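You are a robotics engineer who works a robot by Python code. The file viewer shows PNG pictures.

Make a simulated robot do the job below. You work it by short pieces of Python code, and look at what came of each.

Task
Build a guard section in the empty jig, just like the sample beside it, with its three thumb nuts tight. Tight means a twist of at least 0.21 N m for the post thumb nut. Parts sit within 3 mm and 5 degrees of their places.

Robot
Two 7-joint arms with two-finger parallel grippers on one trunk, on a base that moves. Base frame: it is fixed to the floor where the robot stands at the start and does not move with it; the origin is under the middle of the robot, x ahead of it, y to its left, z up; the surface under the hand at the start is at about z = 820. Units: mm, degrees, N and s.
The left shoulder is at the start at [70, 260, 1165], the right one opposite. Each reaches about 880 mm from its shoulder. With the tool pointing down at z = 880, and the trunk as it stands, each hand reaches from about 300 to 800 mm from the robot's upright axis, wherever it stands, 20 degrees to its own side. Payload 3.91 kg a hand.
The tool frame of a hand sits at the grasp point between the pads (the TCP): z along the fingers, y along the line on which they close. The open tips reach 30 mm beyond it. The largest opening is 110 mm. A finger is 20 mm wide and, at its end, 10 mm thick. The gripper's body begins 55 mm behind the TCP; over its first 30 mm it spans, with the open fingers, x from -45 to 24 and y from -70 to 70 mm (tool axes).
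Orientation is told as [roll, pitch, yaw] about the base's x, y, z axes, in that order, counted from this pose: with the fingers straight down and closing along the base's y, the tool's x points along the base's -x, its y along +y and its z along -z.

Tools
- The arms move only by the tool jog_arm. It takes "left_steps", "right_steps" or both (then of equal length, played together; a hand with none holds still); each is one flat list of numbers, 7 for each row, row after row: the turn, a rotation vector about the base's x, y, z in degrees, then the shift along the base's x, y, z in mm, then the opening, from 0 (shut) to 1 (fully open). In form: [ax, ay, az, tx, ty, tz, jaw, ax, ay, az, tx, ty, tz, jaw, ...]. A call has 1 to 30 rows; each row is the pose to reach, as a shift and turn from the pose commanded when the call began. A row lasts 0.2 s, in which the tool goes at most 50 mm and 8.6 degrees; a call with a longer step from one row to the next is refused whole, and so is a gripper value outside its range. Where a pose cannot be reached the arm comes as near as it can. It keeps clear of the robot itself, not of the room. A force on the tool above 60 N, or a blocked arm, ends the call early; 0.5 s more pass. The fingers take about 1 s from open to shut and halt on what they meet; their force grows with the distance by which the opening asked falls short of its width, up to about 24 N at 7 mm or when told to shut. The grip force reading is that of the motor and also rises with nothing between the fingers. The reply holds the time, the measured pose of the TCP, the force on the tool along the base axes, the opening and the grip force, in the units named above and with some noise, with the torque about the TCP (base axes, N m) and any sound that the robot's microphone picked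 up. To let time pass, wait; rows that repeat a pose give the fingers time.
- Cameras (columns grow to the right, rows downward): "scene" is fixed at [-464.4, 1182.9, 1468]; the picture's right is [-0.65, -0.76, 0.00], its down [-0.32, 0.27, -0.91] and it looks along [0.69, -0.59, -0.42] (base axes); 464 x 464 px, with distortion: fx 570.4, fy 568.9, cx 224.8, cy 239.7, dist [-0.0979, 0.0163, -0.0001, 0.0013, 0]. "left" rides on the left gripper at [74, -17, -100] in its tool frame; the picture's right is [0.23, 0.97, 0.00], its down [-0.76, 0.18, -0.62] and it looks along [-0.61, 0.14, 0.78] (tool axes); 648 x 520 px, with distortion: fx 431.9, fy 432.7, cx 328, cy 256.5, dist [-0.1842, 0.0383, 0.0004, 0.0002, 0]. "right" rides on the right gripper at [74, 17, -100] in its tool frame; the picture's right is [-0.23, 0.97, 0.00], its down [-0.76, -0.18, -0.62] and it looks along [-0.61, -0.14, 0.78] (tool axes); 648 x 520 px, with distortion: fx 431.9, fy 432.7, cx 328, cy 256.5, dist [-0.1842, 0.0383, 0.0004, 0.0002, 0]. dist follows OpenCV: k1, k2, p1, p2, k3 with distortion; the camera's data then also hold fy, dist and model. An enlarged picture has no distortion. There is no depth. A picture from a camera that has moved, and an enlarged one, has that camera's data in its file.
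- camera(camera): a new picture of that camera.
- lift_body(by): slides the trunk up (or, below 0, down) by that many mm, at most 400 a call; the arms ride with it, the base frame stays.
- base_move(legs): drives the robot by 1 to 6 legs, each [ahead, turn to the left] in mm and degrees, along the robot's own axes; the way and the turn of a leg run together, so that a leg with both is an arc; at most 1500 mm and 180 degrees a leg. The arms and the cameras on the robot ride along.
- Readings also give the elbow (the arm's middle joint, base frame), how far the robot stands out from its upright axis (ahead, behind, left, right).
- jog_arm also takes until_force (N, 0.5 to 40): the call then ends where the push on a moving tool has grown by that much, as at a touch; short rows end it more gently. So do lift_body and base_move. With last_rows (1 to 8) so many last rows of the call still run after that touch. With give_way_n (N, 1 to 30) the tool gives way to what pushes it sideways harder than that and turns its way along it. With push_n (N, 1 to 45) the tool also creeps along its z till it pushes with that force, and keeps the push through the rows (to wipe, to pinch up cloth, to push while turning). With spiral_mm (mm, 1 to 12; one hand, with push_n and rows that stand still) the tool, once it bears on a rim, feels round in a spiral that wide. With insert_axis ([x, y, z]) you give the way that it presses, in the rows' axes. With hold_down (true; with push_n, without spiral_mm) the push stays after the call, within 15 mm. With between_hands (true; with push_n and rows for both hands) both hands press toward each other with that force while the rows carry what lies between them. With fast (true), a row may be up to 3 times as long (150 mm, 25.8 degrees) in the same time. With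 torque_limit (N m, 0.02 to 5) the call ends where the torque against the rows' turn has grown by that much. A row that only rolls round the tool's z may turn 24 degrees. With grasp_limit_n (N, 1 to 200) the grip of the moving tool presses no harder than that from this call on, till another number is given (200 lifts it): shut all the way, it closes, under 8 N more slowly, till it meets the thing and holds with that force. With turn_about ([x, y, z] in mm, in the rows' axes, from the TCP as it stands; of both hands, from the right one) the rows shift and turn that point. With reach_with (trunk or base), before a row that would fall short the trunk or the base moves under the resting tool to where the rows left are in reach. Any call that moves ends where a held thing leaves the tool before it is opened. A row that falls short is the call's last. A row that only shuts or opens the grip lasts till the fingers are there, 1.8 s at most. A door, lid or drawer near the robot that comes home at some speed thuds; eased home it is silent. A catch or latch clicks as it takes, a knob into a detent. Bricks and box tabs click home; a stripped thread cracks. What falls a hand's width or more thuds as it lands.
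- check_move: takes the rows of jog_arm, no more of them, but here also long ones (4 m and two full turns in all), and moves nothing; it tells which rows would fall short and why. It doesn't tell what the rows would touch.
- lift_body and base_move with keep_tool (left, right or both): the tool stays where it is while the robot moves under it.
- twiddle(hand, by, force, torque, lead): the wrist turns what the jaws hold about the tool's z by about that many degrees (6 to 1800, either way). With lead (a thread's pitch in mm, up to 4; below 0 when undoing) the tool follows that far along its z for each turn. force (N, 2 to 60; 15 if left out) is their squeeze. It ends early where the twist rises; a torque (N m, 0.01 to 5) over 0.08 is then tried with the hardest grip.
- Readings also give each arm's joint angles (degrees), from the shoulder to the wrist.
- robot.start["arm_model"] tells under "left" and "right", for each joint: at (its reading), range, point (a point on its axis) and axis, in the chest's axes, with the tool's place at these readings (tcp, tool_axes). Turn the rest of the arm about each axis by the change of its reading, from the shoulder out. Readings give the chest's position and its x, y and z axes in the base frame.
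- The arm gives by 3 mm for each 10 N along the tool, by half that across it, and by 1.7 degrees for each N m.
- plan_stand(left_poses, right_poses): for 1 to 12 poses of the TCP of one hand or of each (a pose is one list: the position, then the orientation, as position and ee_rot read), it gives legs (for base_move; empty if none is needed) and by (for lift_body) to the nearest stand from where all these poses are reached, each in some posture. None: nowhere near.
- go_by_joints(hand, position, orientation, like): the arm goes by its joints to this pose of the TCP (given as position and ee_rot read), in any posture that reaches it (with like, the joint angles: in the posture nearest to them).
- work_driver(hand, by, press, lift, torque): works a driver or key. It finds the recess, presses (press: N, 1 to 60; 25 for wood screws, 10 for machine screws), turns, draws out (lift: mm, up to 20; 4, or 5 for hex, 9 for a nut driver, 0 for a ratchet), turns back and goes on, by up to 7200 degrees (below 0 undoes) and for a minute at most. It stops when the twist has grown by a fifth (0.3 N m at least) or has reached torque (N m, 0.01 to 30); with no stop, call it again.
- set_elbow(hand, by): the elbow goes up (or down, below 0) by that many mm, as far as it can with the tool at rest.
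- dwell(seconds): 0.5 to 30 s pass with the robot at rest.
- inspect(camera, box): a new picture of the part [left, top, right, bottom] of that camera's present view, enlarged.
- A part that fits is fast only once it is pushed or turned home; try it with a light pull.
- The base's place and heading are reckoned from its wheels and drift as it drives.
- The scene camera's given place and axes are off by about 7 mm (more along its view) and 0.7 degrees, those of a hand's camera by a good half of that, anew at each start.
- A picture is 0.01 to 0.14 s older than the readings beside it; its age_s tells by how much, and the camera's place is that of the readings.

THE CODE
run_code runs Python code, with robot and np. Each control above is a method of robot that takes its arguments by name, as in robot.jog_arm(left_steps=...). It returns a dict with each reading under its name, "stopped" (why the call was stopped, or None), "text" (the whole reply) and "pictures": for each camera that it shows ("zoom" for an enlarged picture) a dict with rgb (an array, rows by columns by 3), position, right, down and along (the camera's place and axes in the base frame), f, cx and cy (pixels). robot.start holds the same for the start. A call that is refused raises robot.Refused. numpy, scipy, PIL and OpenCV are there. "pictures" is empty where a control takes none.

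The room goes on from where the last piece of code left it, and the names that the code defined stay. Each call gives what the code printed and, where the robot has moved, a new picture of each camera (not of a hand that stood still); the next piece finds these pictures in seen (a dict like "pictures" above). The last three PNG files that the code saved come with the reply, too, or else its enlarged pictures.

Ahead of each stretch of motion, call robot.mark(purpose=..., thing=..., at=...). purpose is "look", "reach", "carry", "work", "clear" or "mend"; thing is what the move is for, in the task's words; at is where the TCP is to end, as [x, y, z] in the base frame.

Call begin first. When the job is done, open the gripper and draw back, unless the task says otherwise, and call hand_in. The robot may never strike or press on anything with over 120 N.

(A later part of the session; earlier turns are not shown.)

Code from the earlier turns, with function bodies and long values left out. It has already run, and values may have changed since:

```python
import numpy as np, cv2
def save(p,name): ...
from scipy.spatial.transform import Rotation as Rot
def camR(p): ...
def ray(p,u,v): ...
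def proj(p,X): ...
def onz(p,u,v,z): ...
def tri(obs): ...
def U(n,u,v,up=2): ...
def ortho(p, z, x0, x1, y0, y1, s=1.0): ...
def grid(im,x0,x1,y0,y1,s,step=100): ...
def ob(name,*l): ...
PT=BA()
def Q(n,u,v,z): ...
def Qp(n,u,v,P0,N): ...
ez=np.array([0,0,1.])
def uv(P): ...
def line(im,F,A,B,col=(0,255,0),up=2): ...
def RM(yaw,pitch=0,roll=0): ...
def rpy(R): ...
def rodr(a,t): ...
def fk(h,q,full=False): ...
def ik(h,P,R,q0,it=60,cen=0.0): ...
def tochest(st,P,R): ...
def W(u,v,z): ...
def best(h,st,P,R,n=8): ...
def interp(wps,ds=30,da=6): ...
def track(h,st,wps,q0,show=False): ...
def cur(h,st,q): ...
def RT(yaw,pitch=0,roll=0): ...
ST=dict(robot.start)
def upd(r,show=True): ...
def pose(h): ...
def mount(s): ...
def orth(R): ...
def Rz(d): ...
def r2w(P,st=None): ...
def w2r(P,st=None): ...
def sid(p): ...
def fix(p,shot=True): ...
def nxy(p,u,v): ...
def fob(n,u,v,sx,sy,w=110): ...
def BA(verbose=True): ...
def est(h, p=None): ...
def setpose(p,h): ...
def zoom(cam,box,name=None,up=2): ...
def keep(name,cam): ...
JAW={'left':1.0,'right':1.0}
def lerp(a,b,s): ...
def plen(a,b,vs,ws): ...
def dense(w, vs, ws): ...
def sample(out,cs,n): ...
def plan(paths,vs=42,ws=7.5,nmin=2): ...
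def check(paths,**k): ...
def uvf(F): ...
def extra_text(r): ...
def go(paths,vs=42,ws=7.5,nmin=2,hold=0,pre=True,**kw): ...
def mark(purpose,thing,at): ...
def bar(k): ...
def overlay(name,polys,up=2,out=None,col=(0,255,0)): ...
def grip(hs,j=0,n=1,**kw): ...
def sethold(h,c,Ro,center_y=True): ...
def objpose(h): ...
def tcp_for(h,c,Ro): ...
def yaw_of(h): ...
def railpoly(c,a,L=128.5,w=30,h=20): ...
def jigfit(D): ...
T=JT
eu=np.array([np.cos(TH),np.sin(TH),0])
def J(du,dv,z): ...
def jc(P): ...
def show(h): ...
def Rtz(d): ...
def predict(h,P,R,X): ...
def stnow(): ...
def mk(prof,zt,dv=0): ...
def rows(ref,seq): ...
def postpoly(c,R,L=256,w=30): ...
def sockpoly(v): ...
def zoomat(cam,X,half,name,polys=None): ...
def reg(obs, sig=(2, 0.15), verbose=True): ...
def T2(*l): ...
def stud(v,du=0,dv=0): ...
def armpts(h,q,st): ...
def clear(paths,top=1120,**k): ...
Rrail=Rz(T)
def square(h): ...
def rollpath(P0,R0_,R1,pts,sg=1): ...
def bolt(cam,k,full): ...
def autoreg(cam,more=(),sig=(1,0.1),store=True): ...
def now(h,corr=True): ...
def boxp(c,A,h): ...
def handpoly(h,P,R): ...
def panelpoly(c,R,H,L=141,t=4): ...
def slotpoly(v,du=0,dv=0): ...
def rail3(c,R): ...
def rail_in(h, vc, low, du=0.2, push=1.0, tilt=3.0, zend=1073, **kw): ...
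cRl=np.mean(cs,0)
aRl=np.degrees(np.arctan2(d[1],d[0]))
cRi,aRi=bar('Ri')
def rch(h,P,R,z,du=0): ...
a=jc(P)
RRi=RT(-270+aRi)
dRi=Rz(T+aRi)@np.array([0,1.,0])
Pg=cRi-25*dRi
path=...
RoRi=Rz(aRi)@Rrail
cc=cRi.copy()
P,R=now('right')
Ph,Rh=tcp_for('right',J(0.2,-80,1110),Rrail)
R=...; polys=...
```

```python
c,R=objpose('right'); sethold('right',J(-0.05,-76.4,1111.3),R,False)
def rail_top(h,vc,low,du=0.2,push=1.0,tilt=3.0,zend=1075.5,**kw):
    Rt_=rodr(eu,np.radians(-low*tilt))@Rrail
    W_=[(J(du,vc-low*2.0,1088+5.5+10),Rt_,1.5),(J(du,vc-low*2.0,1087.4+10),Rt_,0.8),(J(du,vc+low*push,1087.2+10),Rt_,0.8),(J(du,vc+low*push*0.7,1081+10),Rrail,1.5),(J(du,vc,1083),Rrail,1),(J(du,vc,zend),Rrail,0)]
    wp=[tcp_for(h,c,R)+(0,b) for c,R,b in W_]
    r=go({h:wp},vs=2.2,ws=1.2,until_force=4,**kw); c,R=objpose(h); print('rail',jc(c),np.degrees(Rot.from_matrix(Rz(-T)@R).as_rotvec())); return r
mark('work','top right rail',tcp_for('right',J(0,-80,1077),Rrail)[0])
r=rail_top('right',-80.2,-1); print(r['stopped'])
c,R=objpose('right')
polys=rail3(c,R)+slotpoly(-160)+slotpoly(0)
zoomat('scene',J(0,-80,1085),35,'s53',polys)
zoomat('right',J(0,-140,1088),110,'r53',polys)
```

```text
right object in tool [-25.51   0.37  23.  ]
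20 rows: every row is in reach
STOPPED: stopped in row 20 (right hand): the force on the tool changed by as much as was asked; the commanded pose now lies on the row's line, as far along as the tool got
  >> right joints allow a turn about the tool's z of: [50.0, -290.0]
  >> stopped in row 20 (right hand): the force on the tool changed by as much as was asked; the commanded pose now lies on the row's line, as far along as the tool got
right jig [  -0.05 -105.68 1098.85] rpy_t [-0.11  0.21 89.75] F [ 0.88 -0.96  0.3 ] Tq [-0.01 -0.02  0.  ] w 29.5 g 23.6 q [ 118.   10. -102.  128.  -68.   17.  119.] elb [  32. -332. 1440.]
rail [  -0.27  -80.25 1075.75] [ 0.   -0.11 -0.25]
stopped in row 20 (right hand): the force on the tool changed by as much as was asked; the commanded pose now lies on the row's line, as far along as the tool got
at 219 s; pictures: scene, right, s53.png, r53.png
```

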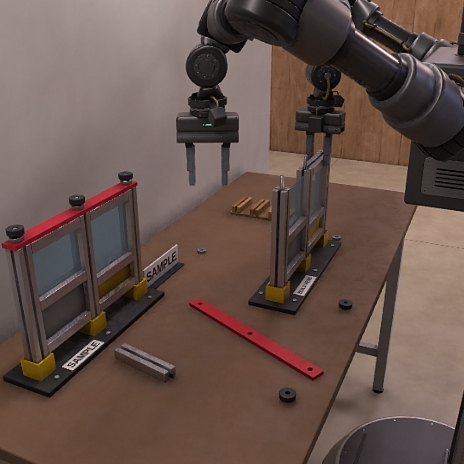

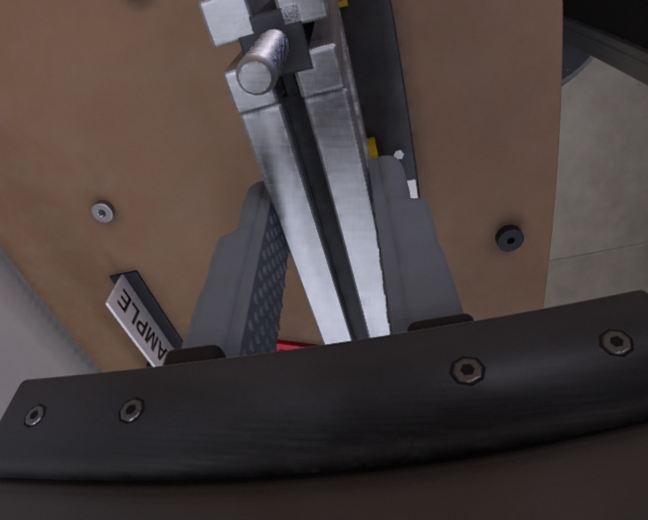

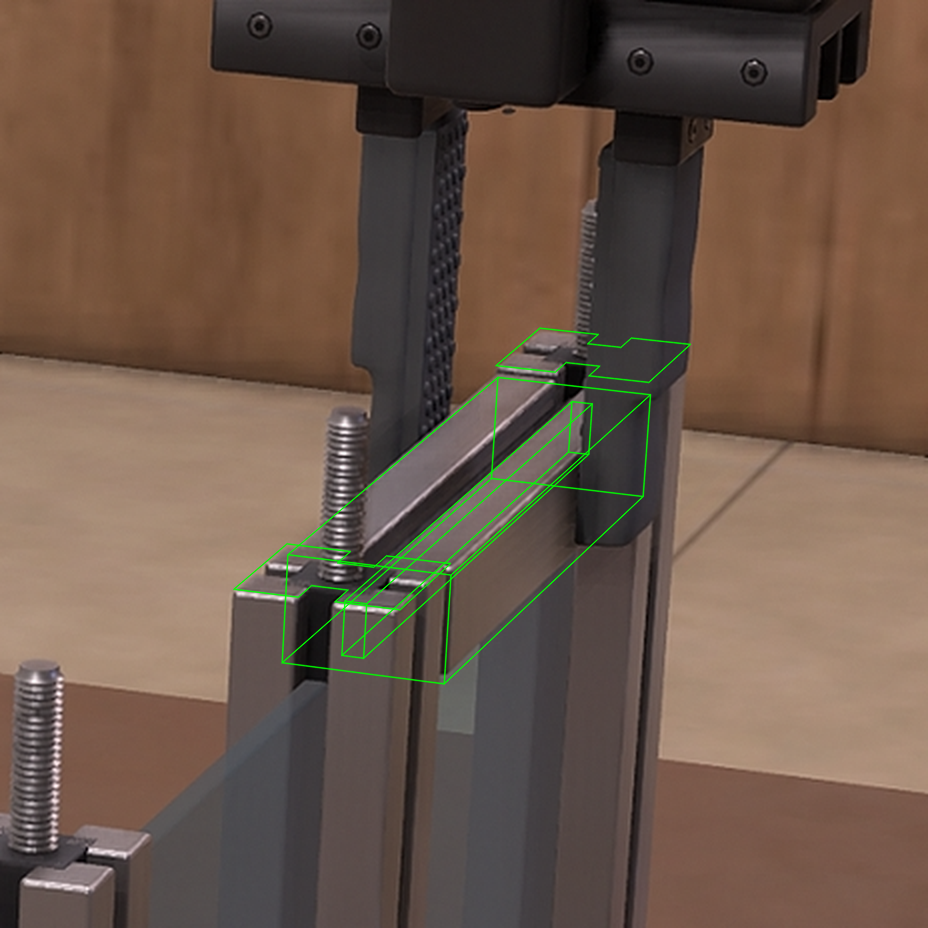

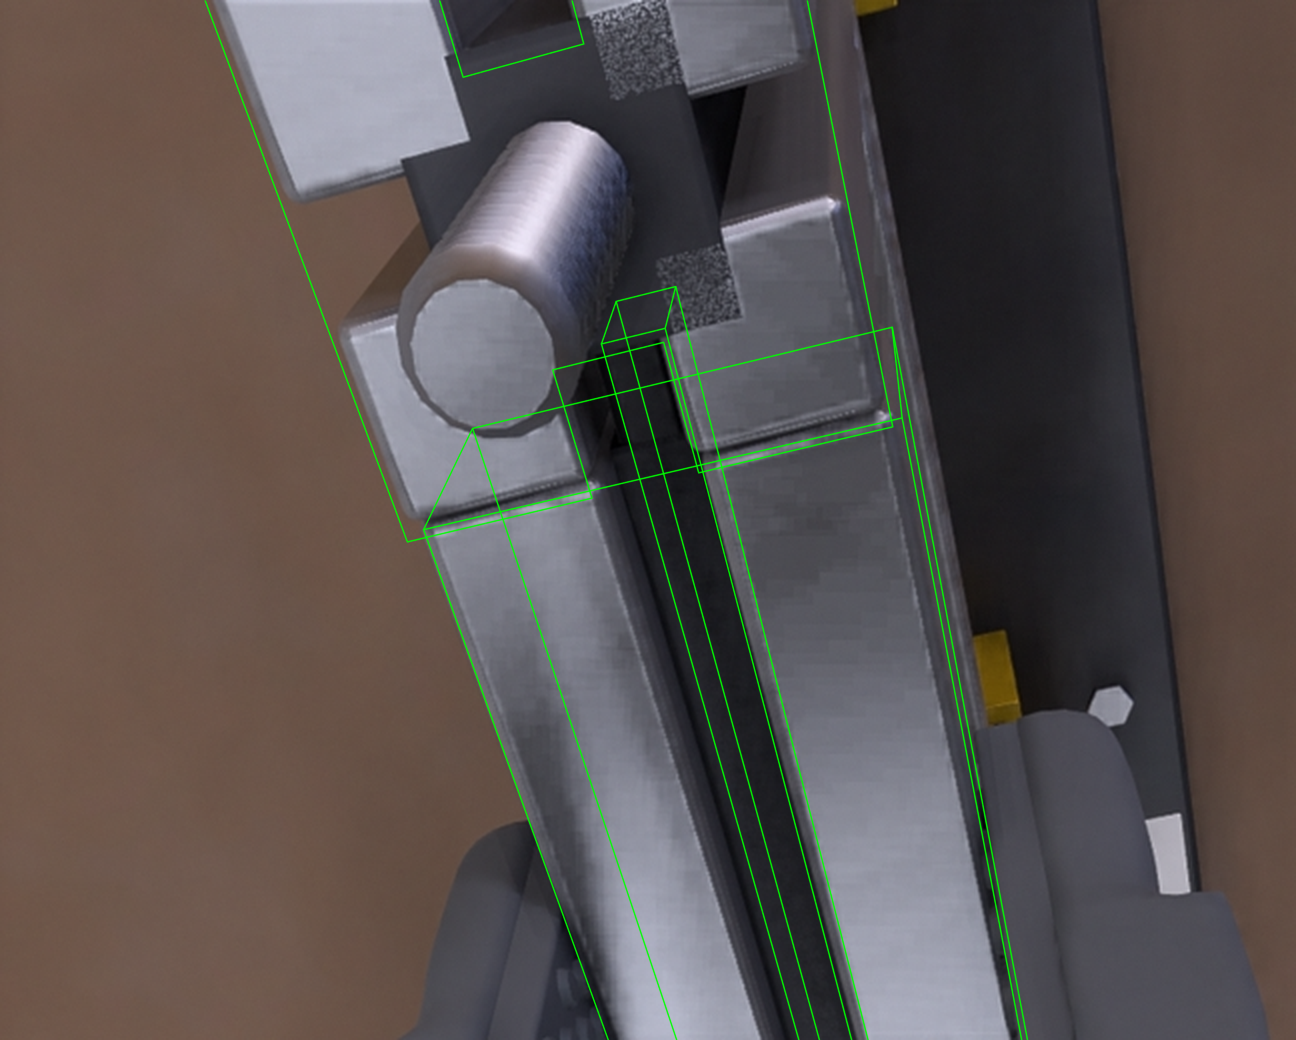

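```python
print({k:jc(v) for k,v in PT.items() if k[0] in 'wnhfs'})
zoomat('scene',J(-31,-237,825),14,'s54',[J(-31.4,-236.8,827.6)])
zoomat('scene',J(-146,124,828),14,'s54b',[J(-146.2,123.8,833.7)])
zoomat('scene',J(300,420,1105),18,'s54c',[])
```

```text
{'wA': array([274.49,  -6.22, 827.6 ]), 'wC': array([ 137.84, -198.42,  827.48]), 'wB': array([ -31.42, -236.83,  827.64]), 'nB': array([  29.69, -278.58,  833.61]), 'sign_tr': array([300.04,  80.05, 873.19]), 'sign_tl': array([299.8 , 239.1 , 873.19]), 'sbR': array([260.32, 279.65, 834.26]), 'sbM': array([260.64, 439.63, 834.21]), 'sbL': array([260.66, 599.63, 834.19]), 'sstudR': array([ 300.32,  279.71, 1117.69]), 'sstudM': array([ 300.45,  439.67, 1117.75]), 'nk': array([-146.17,  123.8 ,  833.74]), 'nz': array([-130.25,  466.86,  833.72]), 'hF': array([149.14, 249.59, 827.4 ]), 'hN': array([-143.21,  379.75,  827.32])}
at 219 s; pictures: s54.png, s54b.png, s54c.png
```

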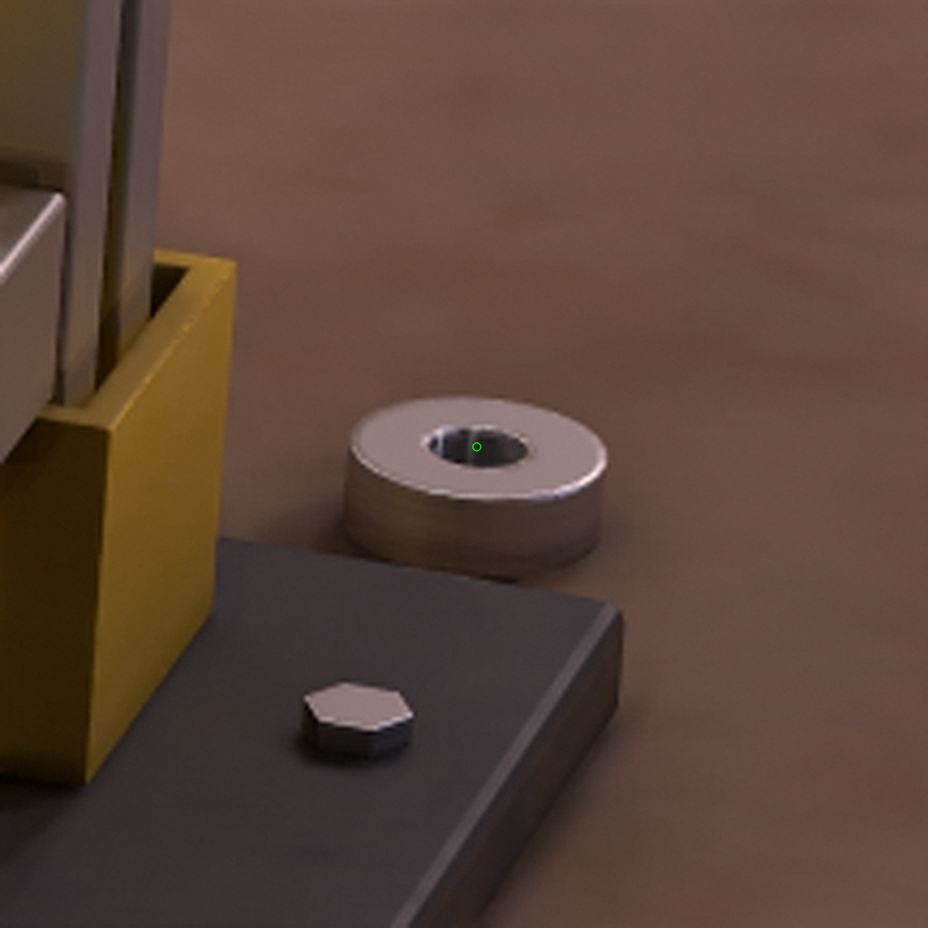

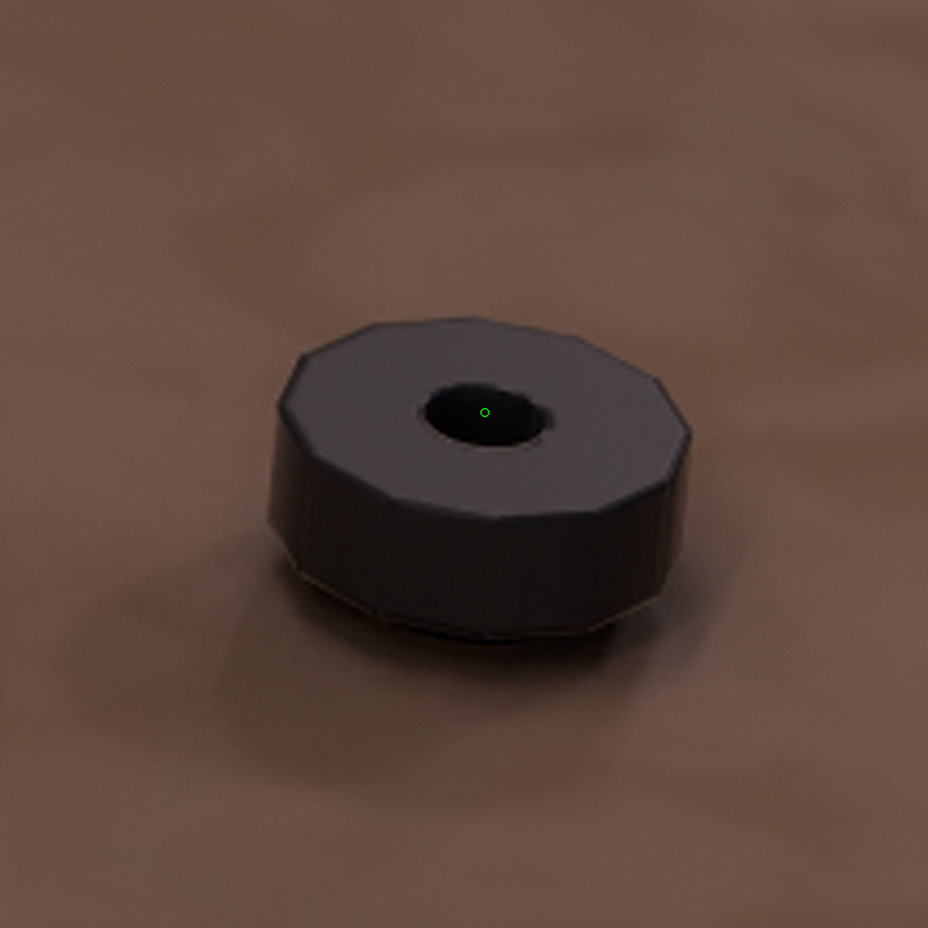

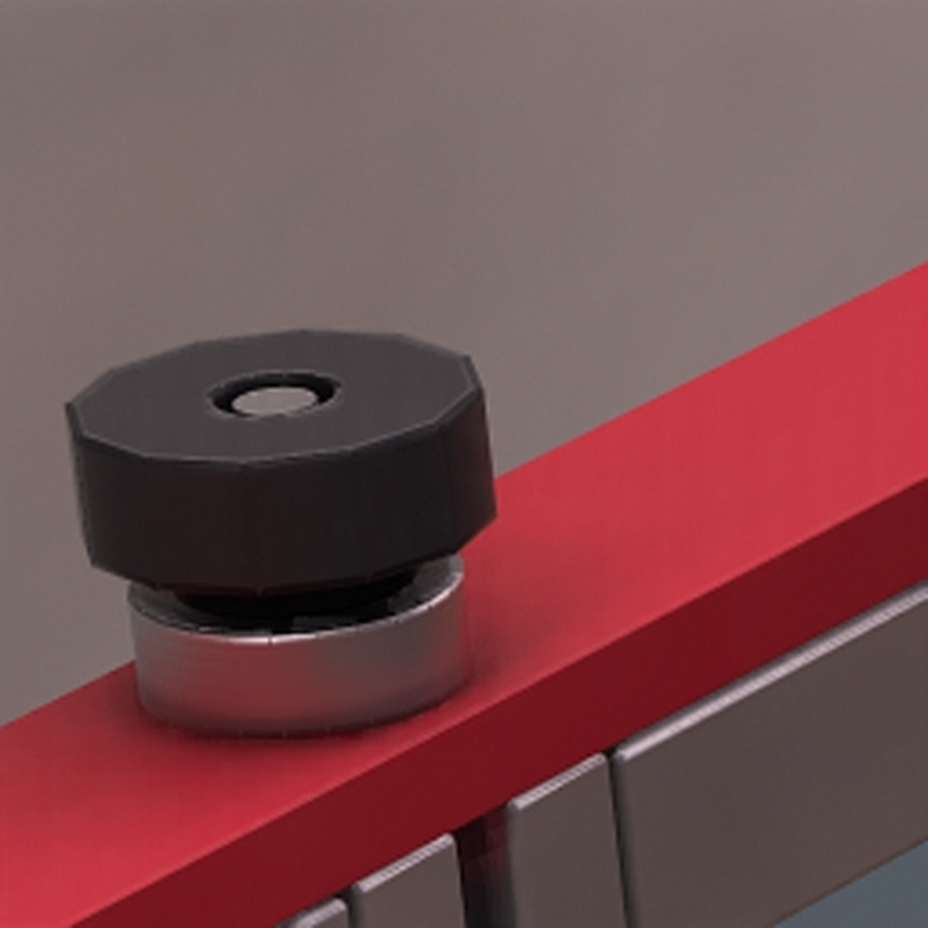

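```python
P,R=now('right'); a=jc(P); JAW['right']=0.42
for yaw,pit in ((-270,0),(-270,-6),(-270,-10),(-285,-8),(-300,-8)):
    Rg=RT(yaw,pit); tip=PT['wB'].copy(); tip[2]=821.5; Pg=tip-30*Rg[:,2]
    path={'right':[(J(a[0],a[1],1140),RT(-270),0.42,18),(J(85,-135,1145),RT(-270),0.42,50),(J(70,-290,1040),Rg,0.42,70),(Pg-50*Rg[:,2],Rg,0.42,10),(Pg,Rg,0.42,0)]}
    print(yaw,pit); clear(path,vs=38); check(path,vs=38)
JAW['right']=0
```

```text
-270 0
  right clearance (7, 'J5', 'row', 15, 'post', -160) ik err 0.0 q end [  84.   26. -122.  128.  -65.  -25.   98.] J5 [   1. -232. 1112.]
16 rows: every row is in reach
-270 -6
  right clearance (38, 'J6', 'row', 15, 'post', -160) ik err 0.0 q end [  81.   34. -118.  129.  -61.  -26.   89.] J5 [   2. -268. 1110.]
16 rows: every row is in reach
-270 -10
  right clearance (52, 'ring', 'row', 15, 'post', -160) ik err 0.0 q end [  79.   38. -116.  129.  -58.  -26.   83.] J5 [   2. -291. 1106.]
16 rows: every row is in reach
-285 -8
  right clearance (47, 'ring', 'row', 15, 'post', -160) ik err 0.0 q end [  80.   36. -117.  130.  -60.  -29.  103.] J5 [  -4. -277. 1108.]
16 rows: every row is in reach
-300 -8
  right clearance (43, 'J5', 'row', 15, 'post', -160) ik err 0.0 q end [  80.   34. -118.  131.  -61.  -32.  120.] J5 [ -10. -271. 1107.]
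16 rows: every row is in reach
at 219 s; pictures: scene
```

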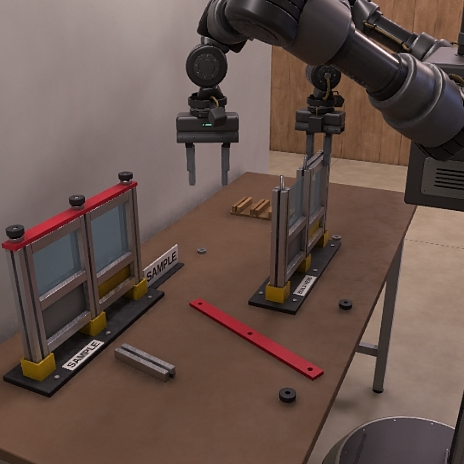

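```python
P,R=now('right'); a=jc(P)
mark('clear','top right rail',J(90,-190,1185))
r=grip('right',0.42)
RRl=RT(aRl); Pgl=cRl+25*RRl[:,0]; Pgl[2]=852.3; print(jc(Pgl))
path={'right':[(J(a[0],a[1],1160),RT(-270),0.42,25),(J(90,-190,1185),RT(-270),0.42,0)],
      'left':[(Pgl+130*ez,RRl,0.5,50),(Pgl+55*ez,RRl,0.5,0)]}
clear(path,vs=36)
mark('reach','top left rail',Pgl)
r=go(path,vs=36)
RoRl=Rz(aRl+90)@Rrail; ccl=cRl.copy(); ccl[2]=829.4
polys=rail3(ccl,RoRl)
keep('l55','left'); overlay('l55',polys)
zoomat('scene',ccl+[0,0,25],45,'s55',polys)
keep('r55','right'); overlay('r55',rail3(J(0,-80,1077),Rrail)+stud(-160)+stud(0))
```

```text
>> right joints allow a turn about the tool's z of: [50.0, -290.0]
right jig [   0.15 -105.46 1098.69] rpy_t [-0.11  0.21 89.75] F [-1.    0.46 -0.8 ] Tq [ 0.02 -0.02 -0.02] w 46.4 g 0.0 q [ 118.   10. -102.  128.  -68.   17.  119.] elb [  32. -332. 1440.]
[119.71 494.6  852.3 ]
  right clearance (90, 'ring', 'row', 0, 'post', -160) ik err 0.0 q end [ 132.   21. -114.  113.  -68.   33.   90.] J5 [  48. -190. 1440.]
  left clearance (199, 'ring', 'row', 0, 'post', 160) ik err 0.0 q end [  95.   59. -120.   83.  -65.    6.  103.] J5 [ 117.  488. 1174.]
12 rows: every row is in reach
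  >> left joints allow a turn about the tool's z of: [280.0, -70.0]
  >> right joints allow a turn about the tool's z of: [80.0, -270.0]
right jig [  89.88 -190.29 1185.54] rpy_t [ 0.01  0.03 90.09] F [ 1.09 -0.5   0.9 ] Tq [-0.    0.02  0.01] w 46.4 g 0.0 q [ 129.   22. -111.  113.  -71.   31.   90.] elb [ -18. -412. 1492.]
left jig [121.29 494.62 907.45] rpy_t [ -0.03   0.13 -11.17] F [ 0.39  0.37 -0.8 ] Tq [-0.   -0.01 -0.02] w 54.3 g 0.0 q [  97.   59. -124.   84.  -62.    7.  104.] elb [ -88.  534. 1277.]
at 223 s; pictures: scene, right, left, l55.png, s55.png, r55.png
```

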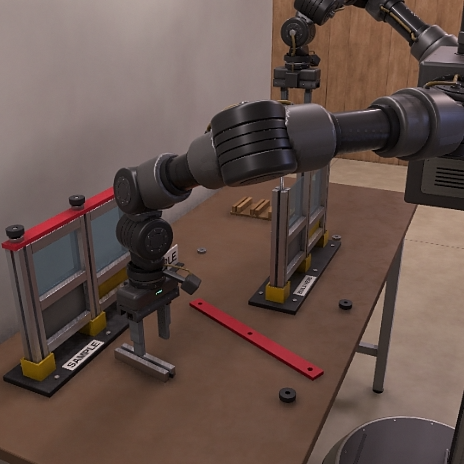

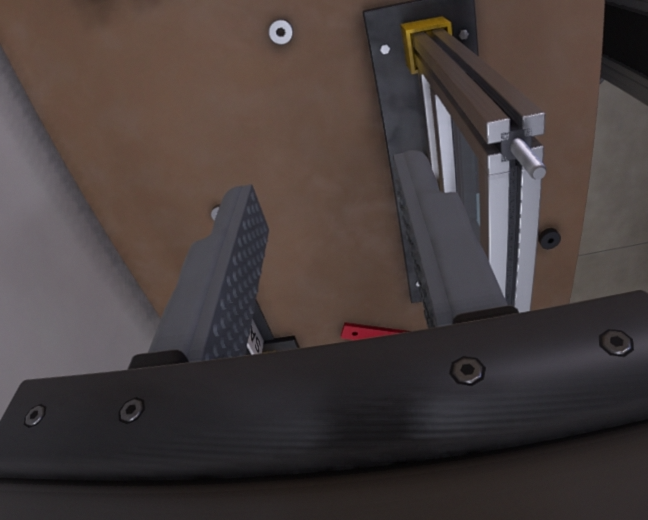

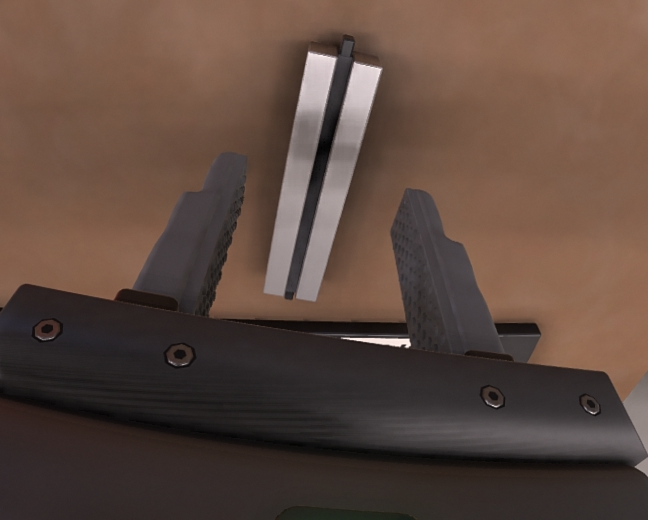

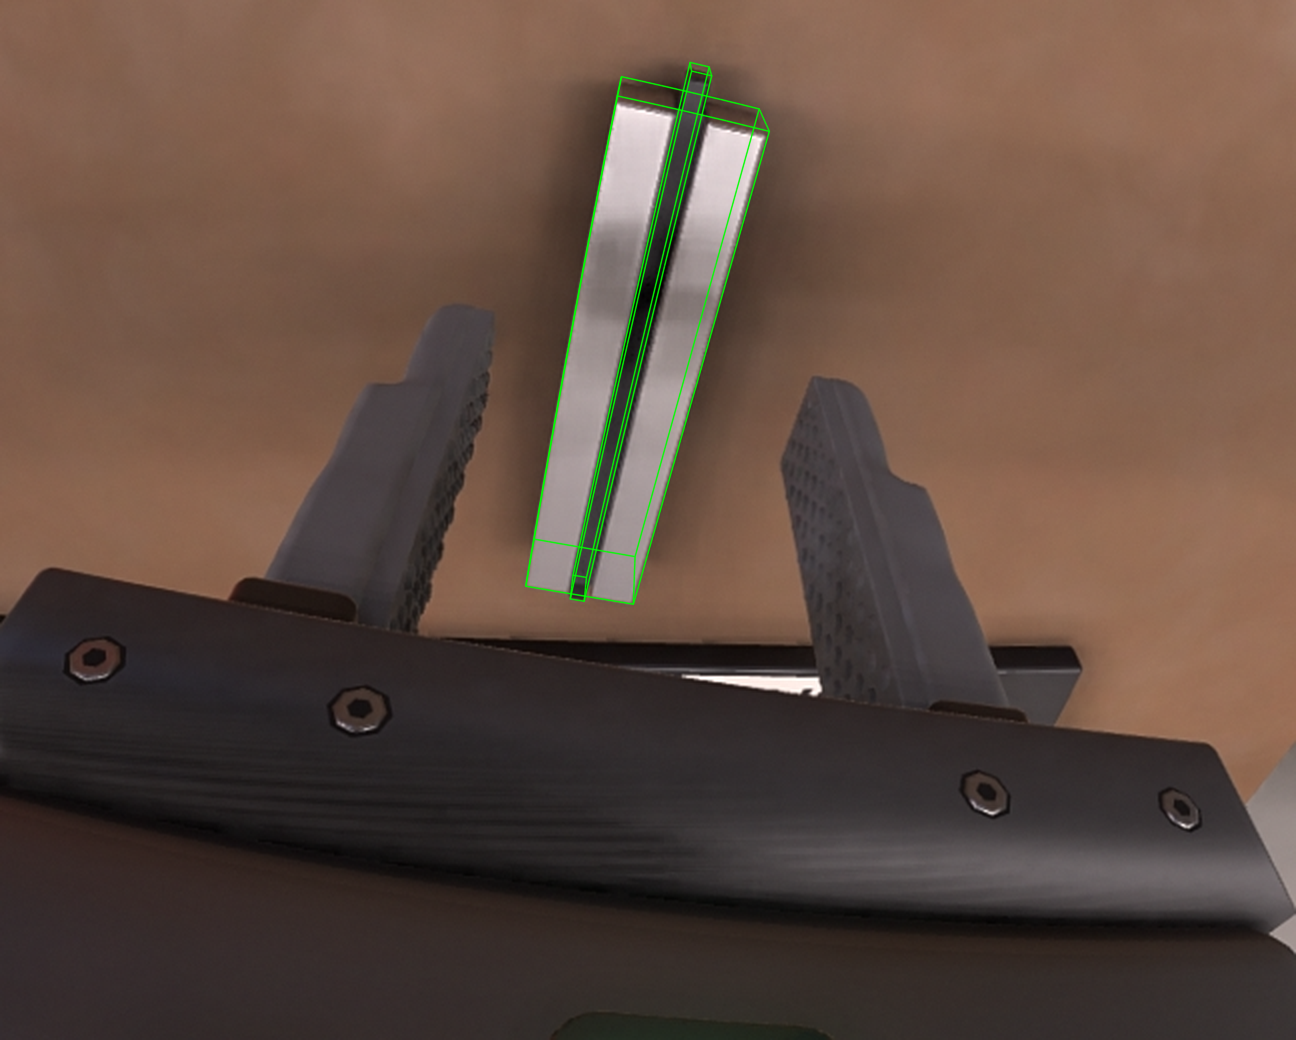

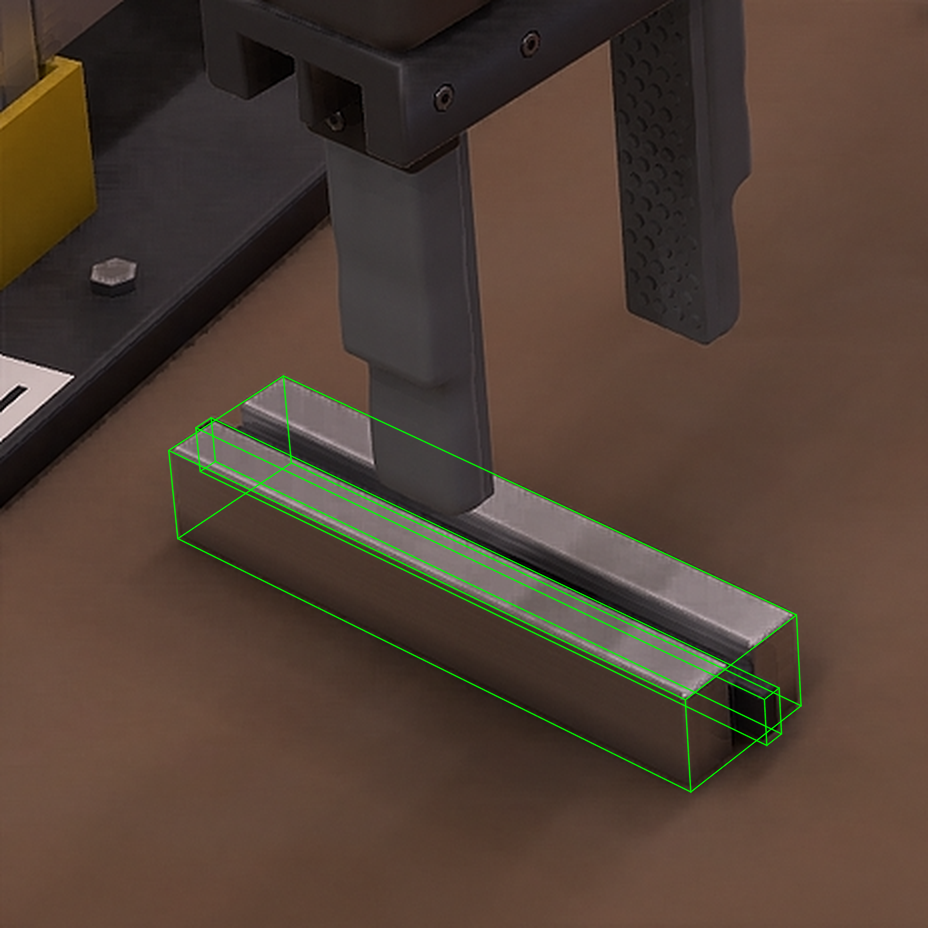

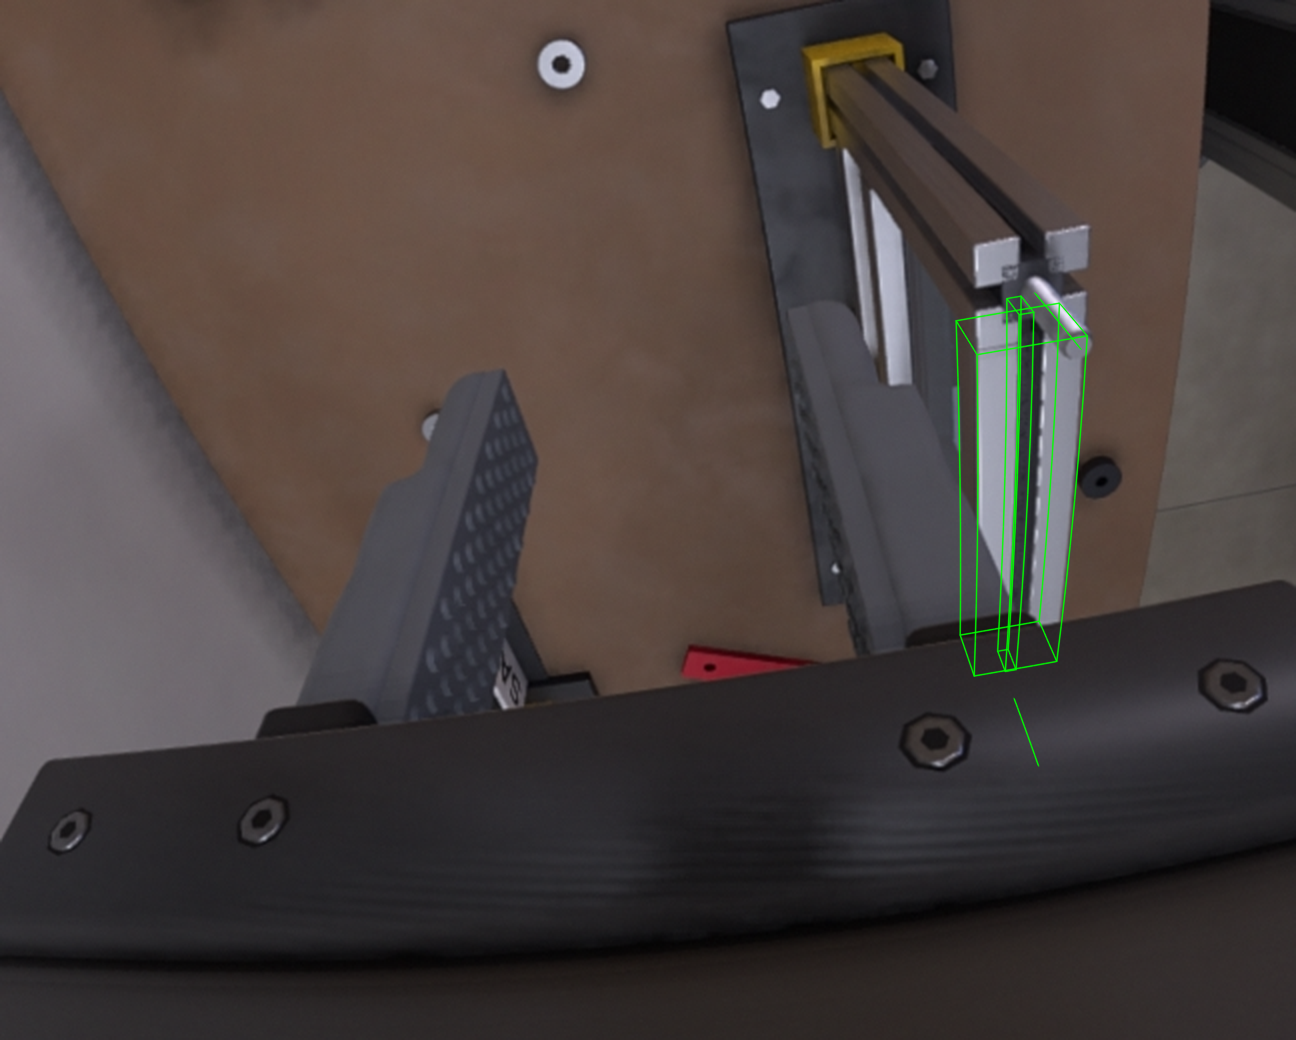

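```python
ccl=ccl+0.6*eu
r=go({'left':[(Pgl+0.6*eu,RRl,0.42,0)]},vs=18)
r=grip('left',0)
sethold('left',ccl,RoRl); square('left')
P,R=now('left')
Ph,Rh=tcp_for('left',J(0.2,80,1110),Rrail); print(jc(Ph),rpy(Rz(-T)@Rh))
if 28<ST['left_width']<31:
    mark('carry','top left rail',Ph)
    r=go({'left':[(P+28*ez,R,0,0)]},vs=8)
    if ST['left_width']>28:
        wp=[tcp_for('left',J(138,470,915),Rz(aRl+90-8)@Rrail)+(0,40),tcp_for('left',J(90,265,1085),Rz(12)@Rrail)+(0,70),tcp_for('left',J(55,80,1114),Rrail)+(0,25),(Ph,Rh,0,0)]
        clear({'left':wp},vs=32)
        r=go({'left':wp},vs=32)
        autoreg('left')
        c,R=objpose('left'); print(jc(c),np.degrees(Rot.from_matrix(Rz(-T)@R).as_rotvec()))
        polys=rail3(c,R)+slotpoly(0)+slotpoly(160)
        zoomat('left',J(0,140,1100),90,'l56',polys)
        zoomat('scene',J(0,80,1100),40,'s56',polys)
```

```text
5 rows: every row is in reach
  >> left joints allow a turn about the tool's z of: [280.0, -70.0]
left jig [118.58 495.17 853.33] rpy_t [  0.09   0.12 -11.16] F [-0.87  0.51 -0.7 ] Tq [ 0.   -0.02 -0.02] w 46.3 g 0.1 q [  89.   57. -124.   79.  -56.    5.  103.] elb [ -78.  525. 1244.]
  >> left joints allow a turn about the tool's z of: [280.0, -70.0]
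left jig [118.67 495.33 853.13] rpy_t [  0.02   0.11 -11.11] F [-0.32  0.26  1.2 ] Tq [ 0.01 -0.    0.04] w 29.6 g 24.2 q [  89.   57. -124.   79.  -56.    5.  103.] elb [ -78.  525. 1244.]
left object in tool [-26.79   0.    23.68]
[   0.2   106.75 1133.73] [  0.     0.11 -90.  ]
6 rows: every row is in reach
  >> left joints allow a turn about the tool's z of: [280.0, -70.0]
left jig [119.1  493.86 881.17] rpy_t [  0.14   0.09 -11.08] F [-0.43 -0.46 -1.2 ] Tq [0.   0.01 0.02] w 29.6 g 24.1 q [  92.   58. -123.   82.  -60.    5.  104.] elb [ -81.  531. 1262.]
  left clearance (115, 'ring', 'row', 14, 'post', 160) ik err 0.0 q end [ 126.   22. -107.  134.  -64.   22.  113.] J5 [ -27.  118. 1396.]
20 rows: every row is in reach
  >> left joints allow a turn about the tool's z of: [280.0, -60.0]
left jig [   1.15  106.53 1133.09] rpy_t [ -0.08  -0.04 -90.22] F [ 0.08  0.18 -0.1 ] Tq [ 0.04 -0.01  0.01] w 29.6 g 23.3 q [ 127.   21. -108.  134.  -64.   22.  112.] elb [  -9.  335. 1480.]
  bolt bMn 64 [-0.46  0.6 ]
reg left shift uvz [ 0.29 -0.31  0.12] rot [-0.03  0.02  0.  ] rms 0.0
[   1.2    79.73 1109.44] [-0.18  0.06 -0.21]
at 231 s; pictures: scene, left, l56.png, s56.png
```

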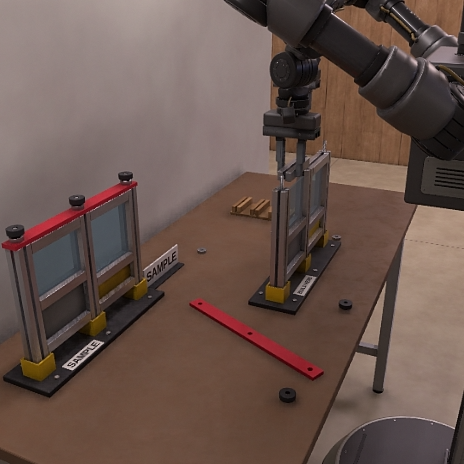

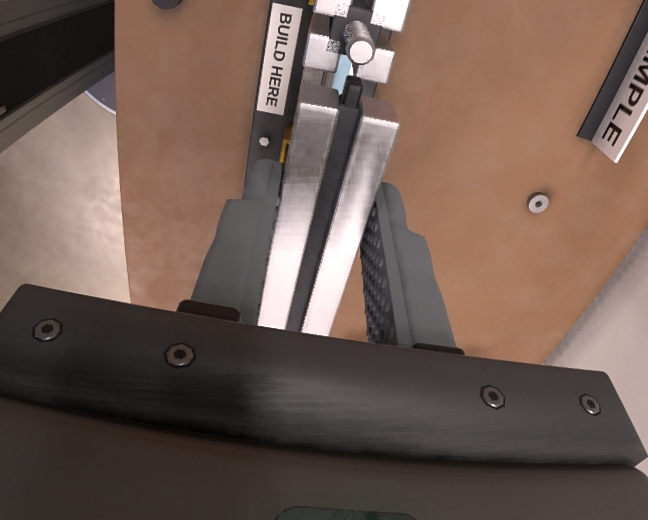

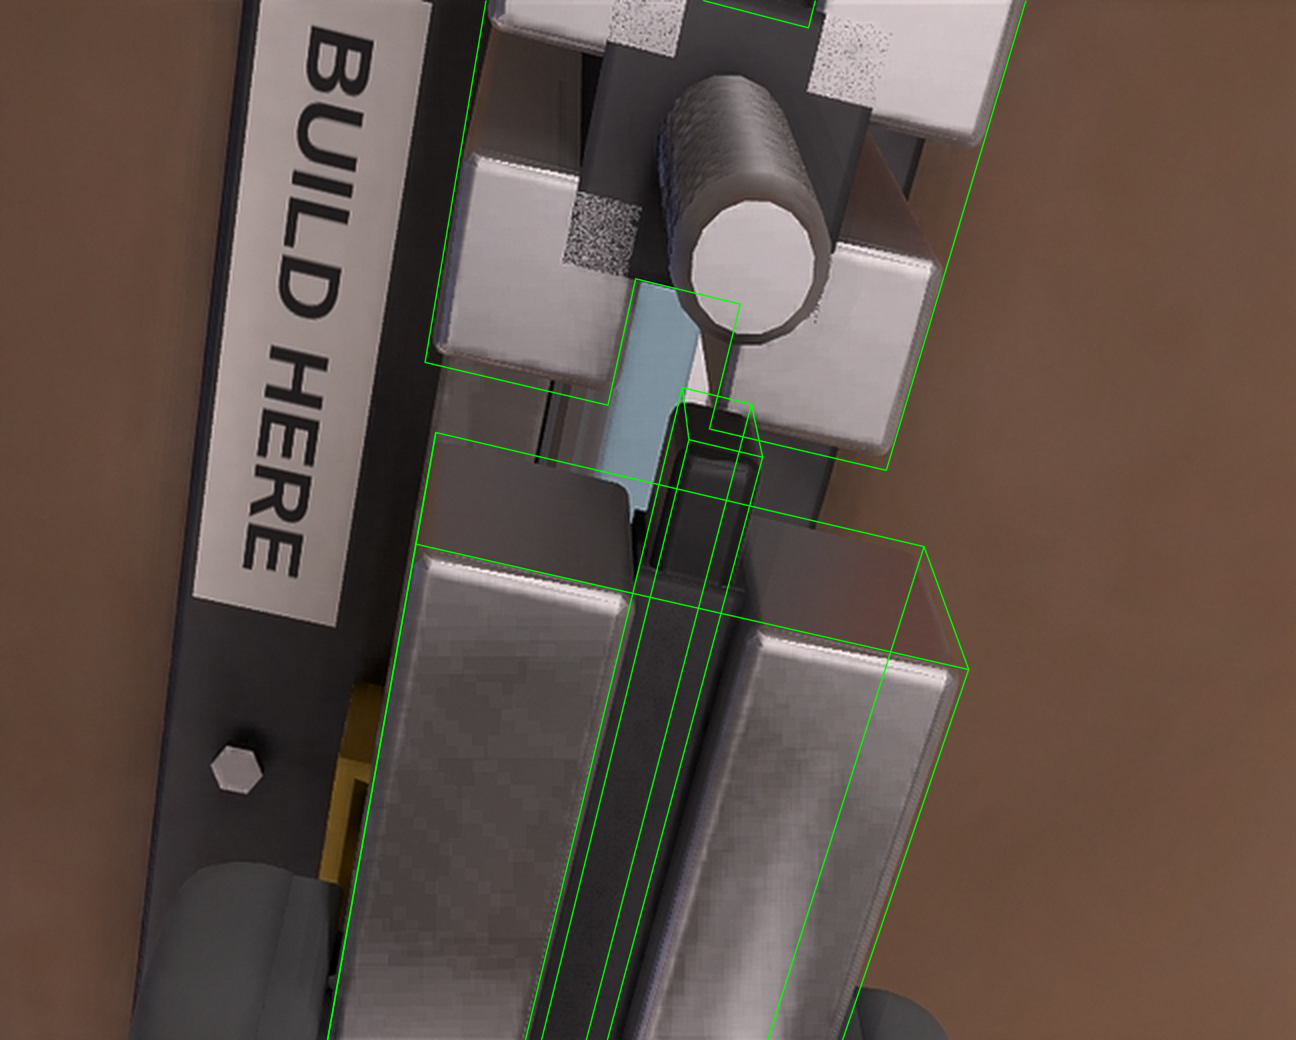

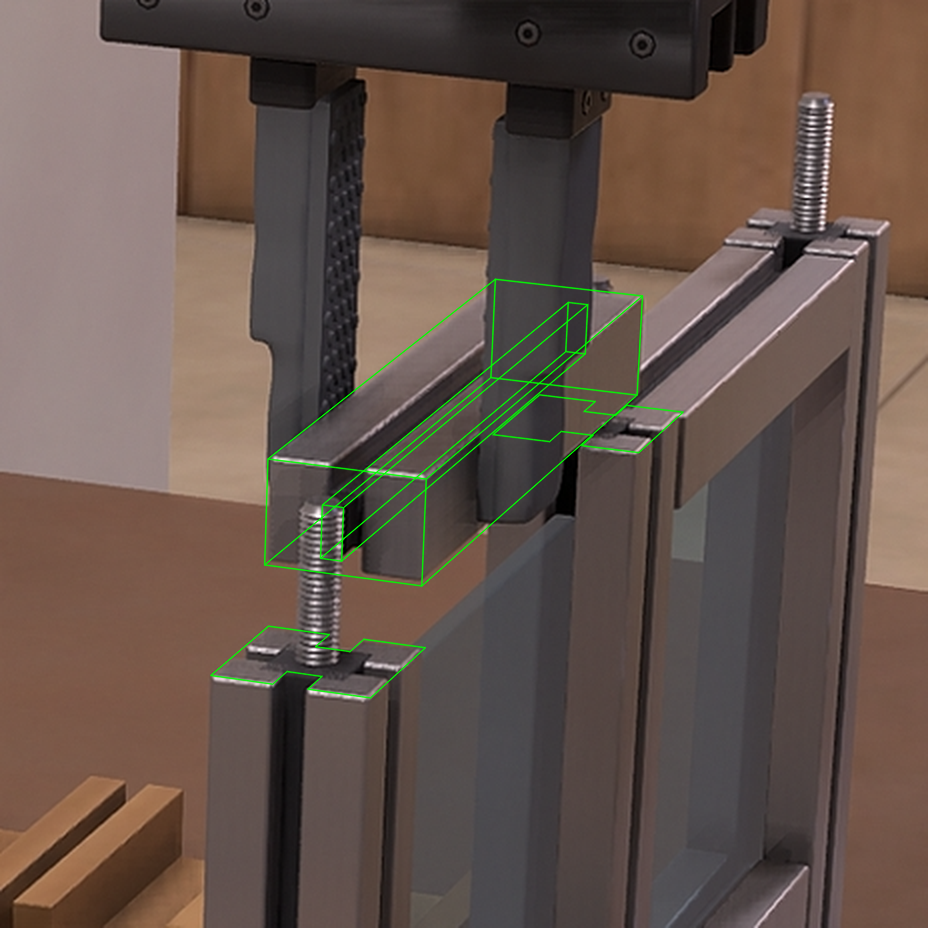

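```python
c,R=objpose('left'); sethold('left',J(0.95,79.1,1109.7),R,False)
mark('work','top left rail',tcp_for('left',J(0,80,1077),Rrail)[0])
r=rail_top('left',80.5,+1); print(r['stopped'])
c,R=objpose('left')
polys=rail3(c,R)+slotpoly(160)+slotpoly(0)
zoomat('scene',J(0,80,1085),40,'s57',polys)
zoomat('left',J(0,140,1088),110,'l57',polys)
```

```text
left object in tool [-27.42  -0.25  23.42]
20 rows: every row is in reach
  >> left joints allow a turn about the tool's z of: [280.0, -60.0]
left jig [   0.98  108.37 1100.83] rpy_t [ -0.03   0.04 -90.06] F [ 0.41 -0.3  -1.2 ] Tq [ 0.01  0.   -0.03] w 29.6 g 24.2 q [ 122.   21. -109.  135.  -64.   16.  113.] elb [   8.  329. 1454.]
rail [   0.69   80.97 1077.39] [-0.07  0.03 -0.06]
None
at 235 s; pictures: scene, left, s57.png, l57.png
```

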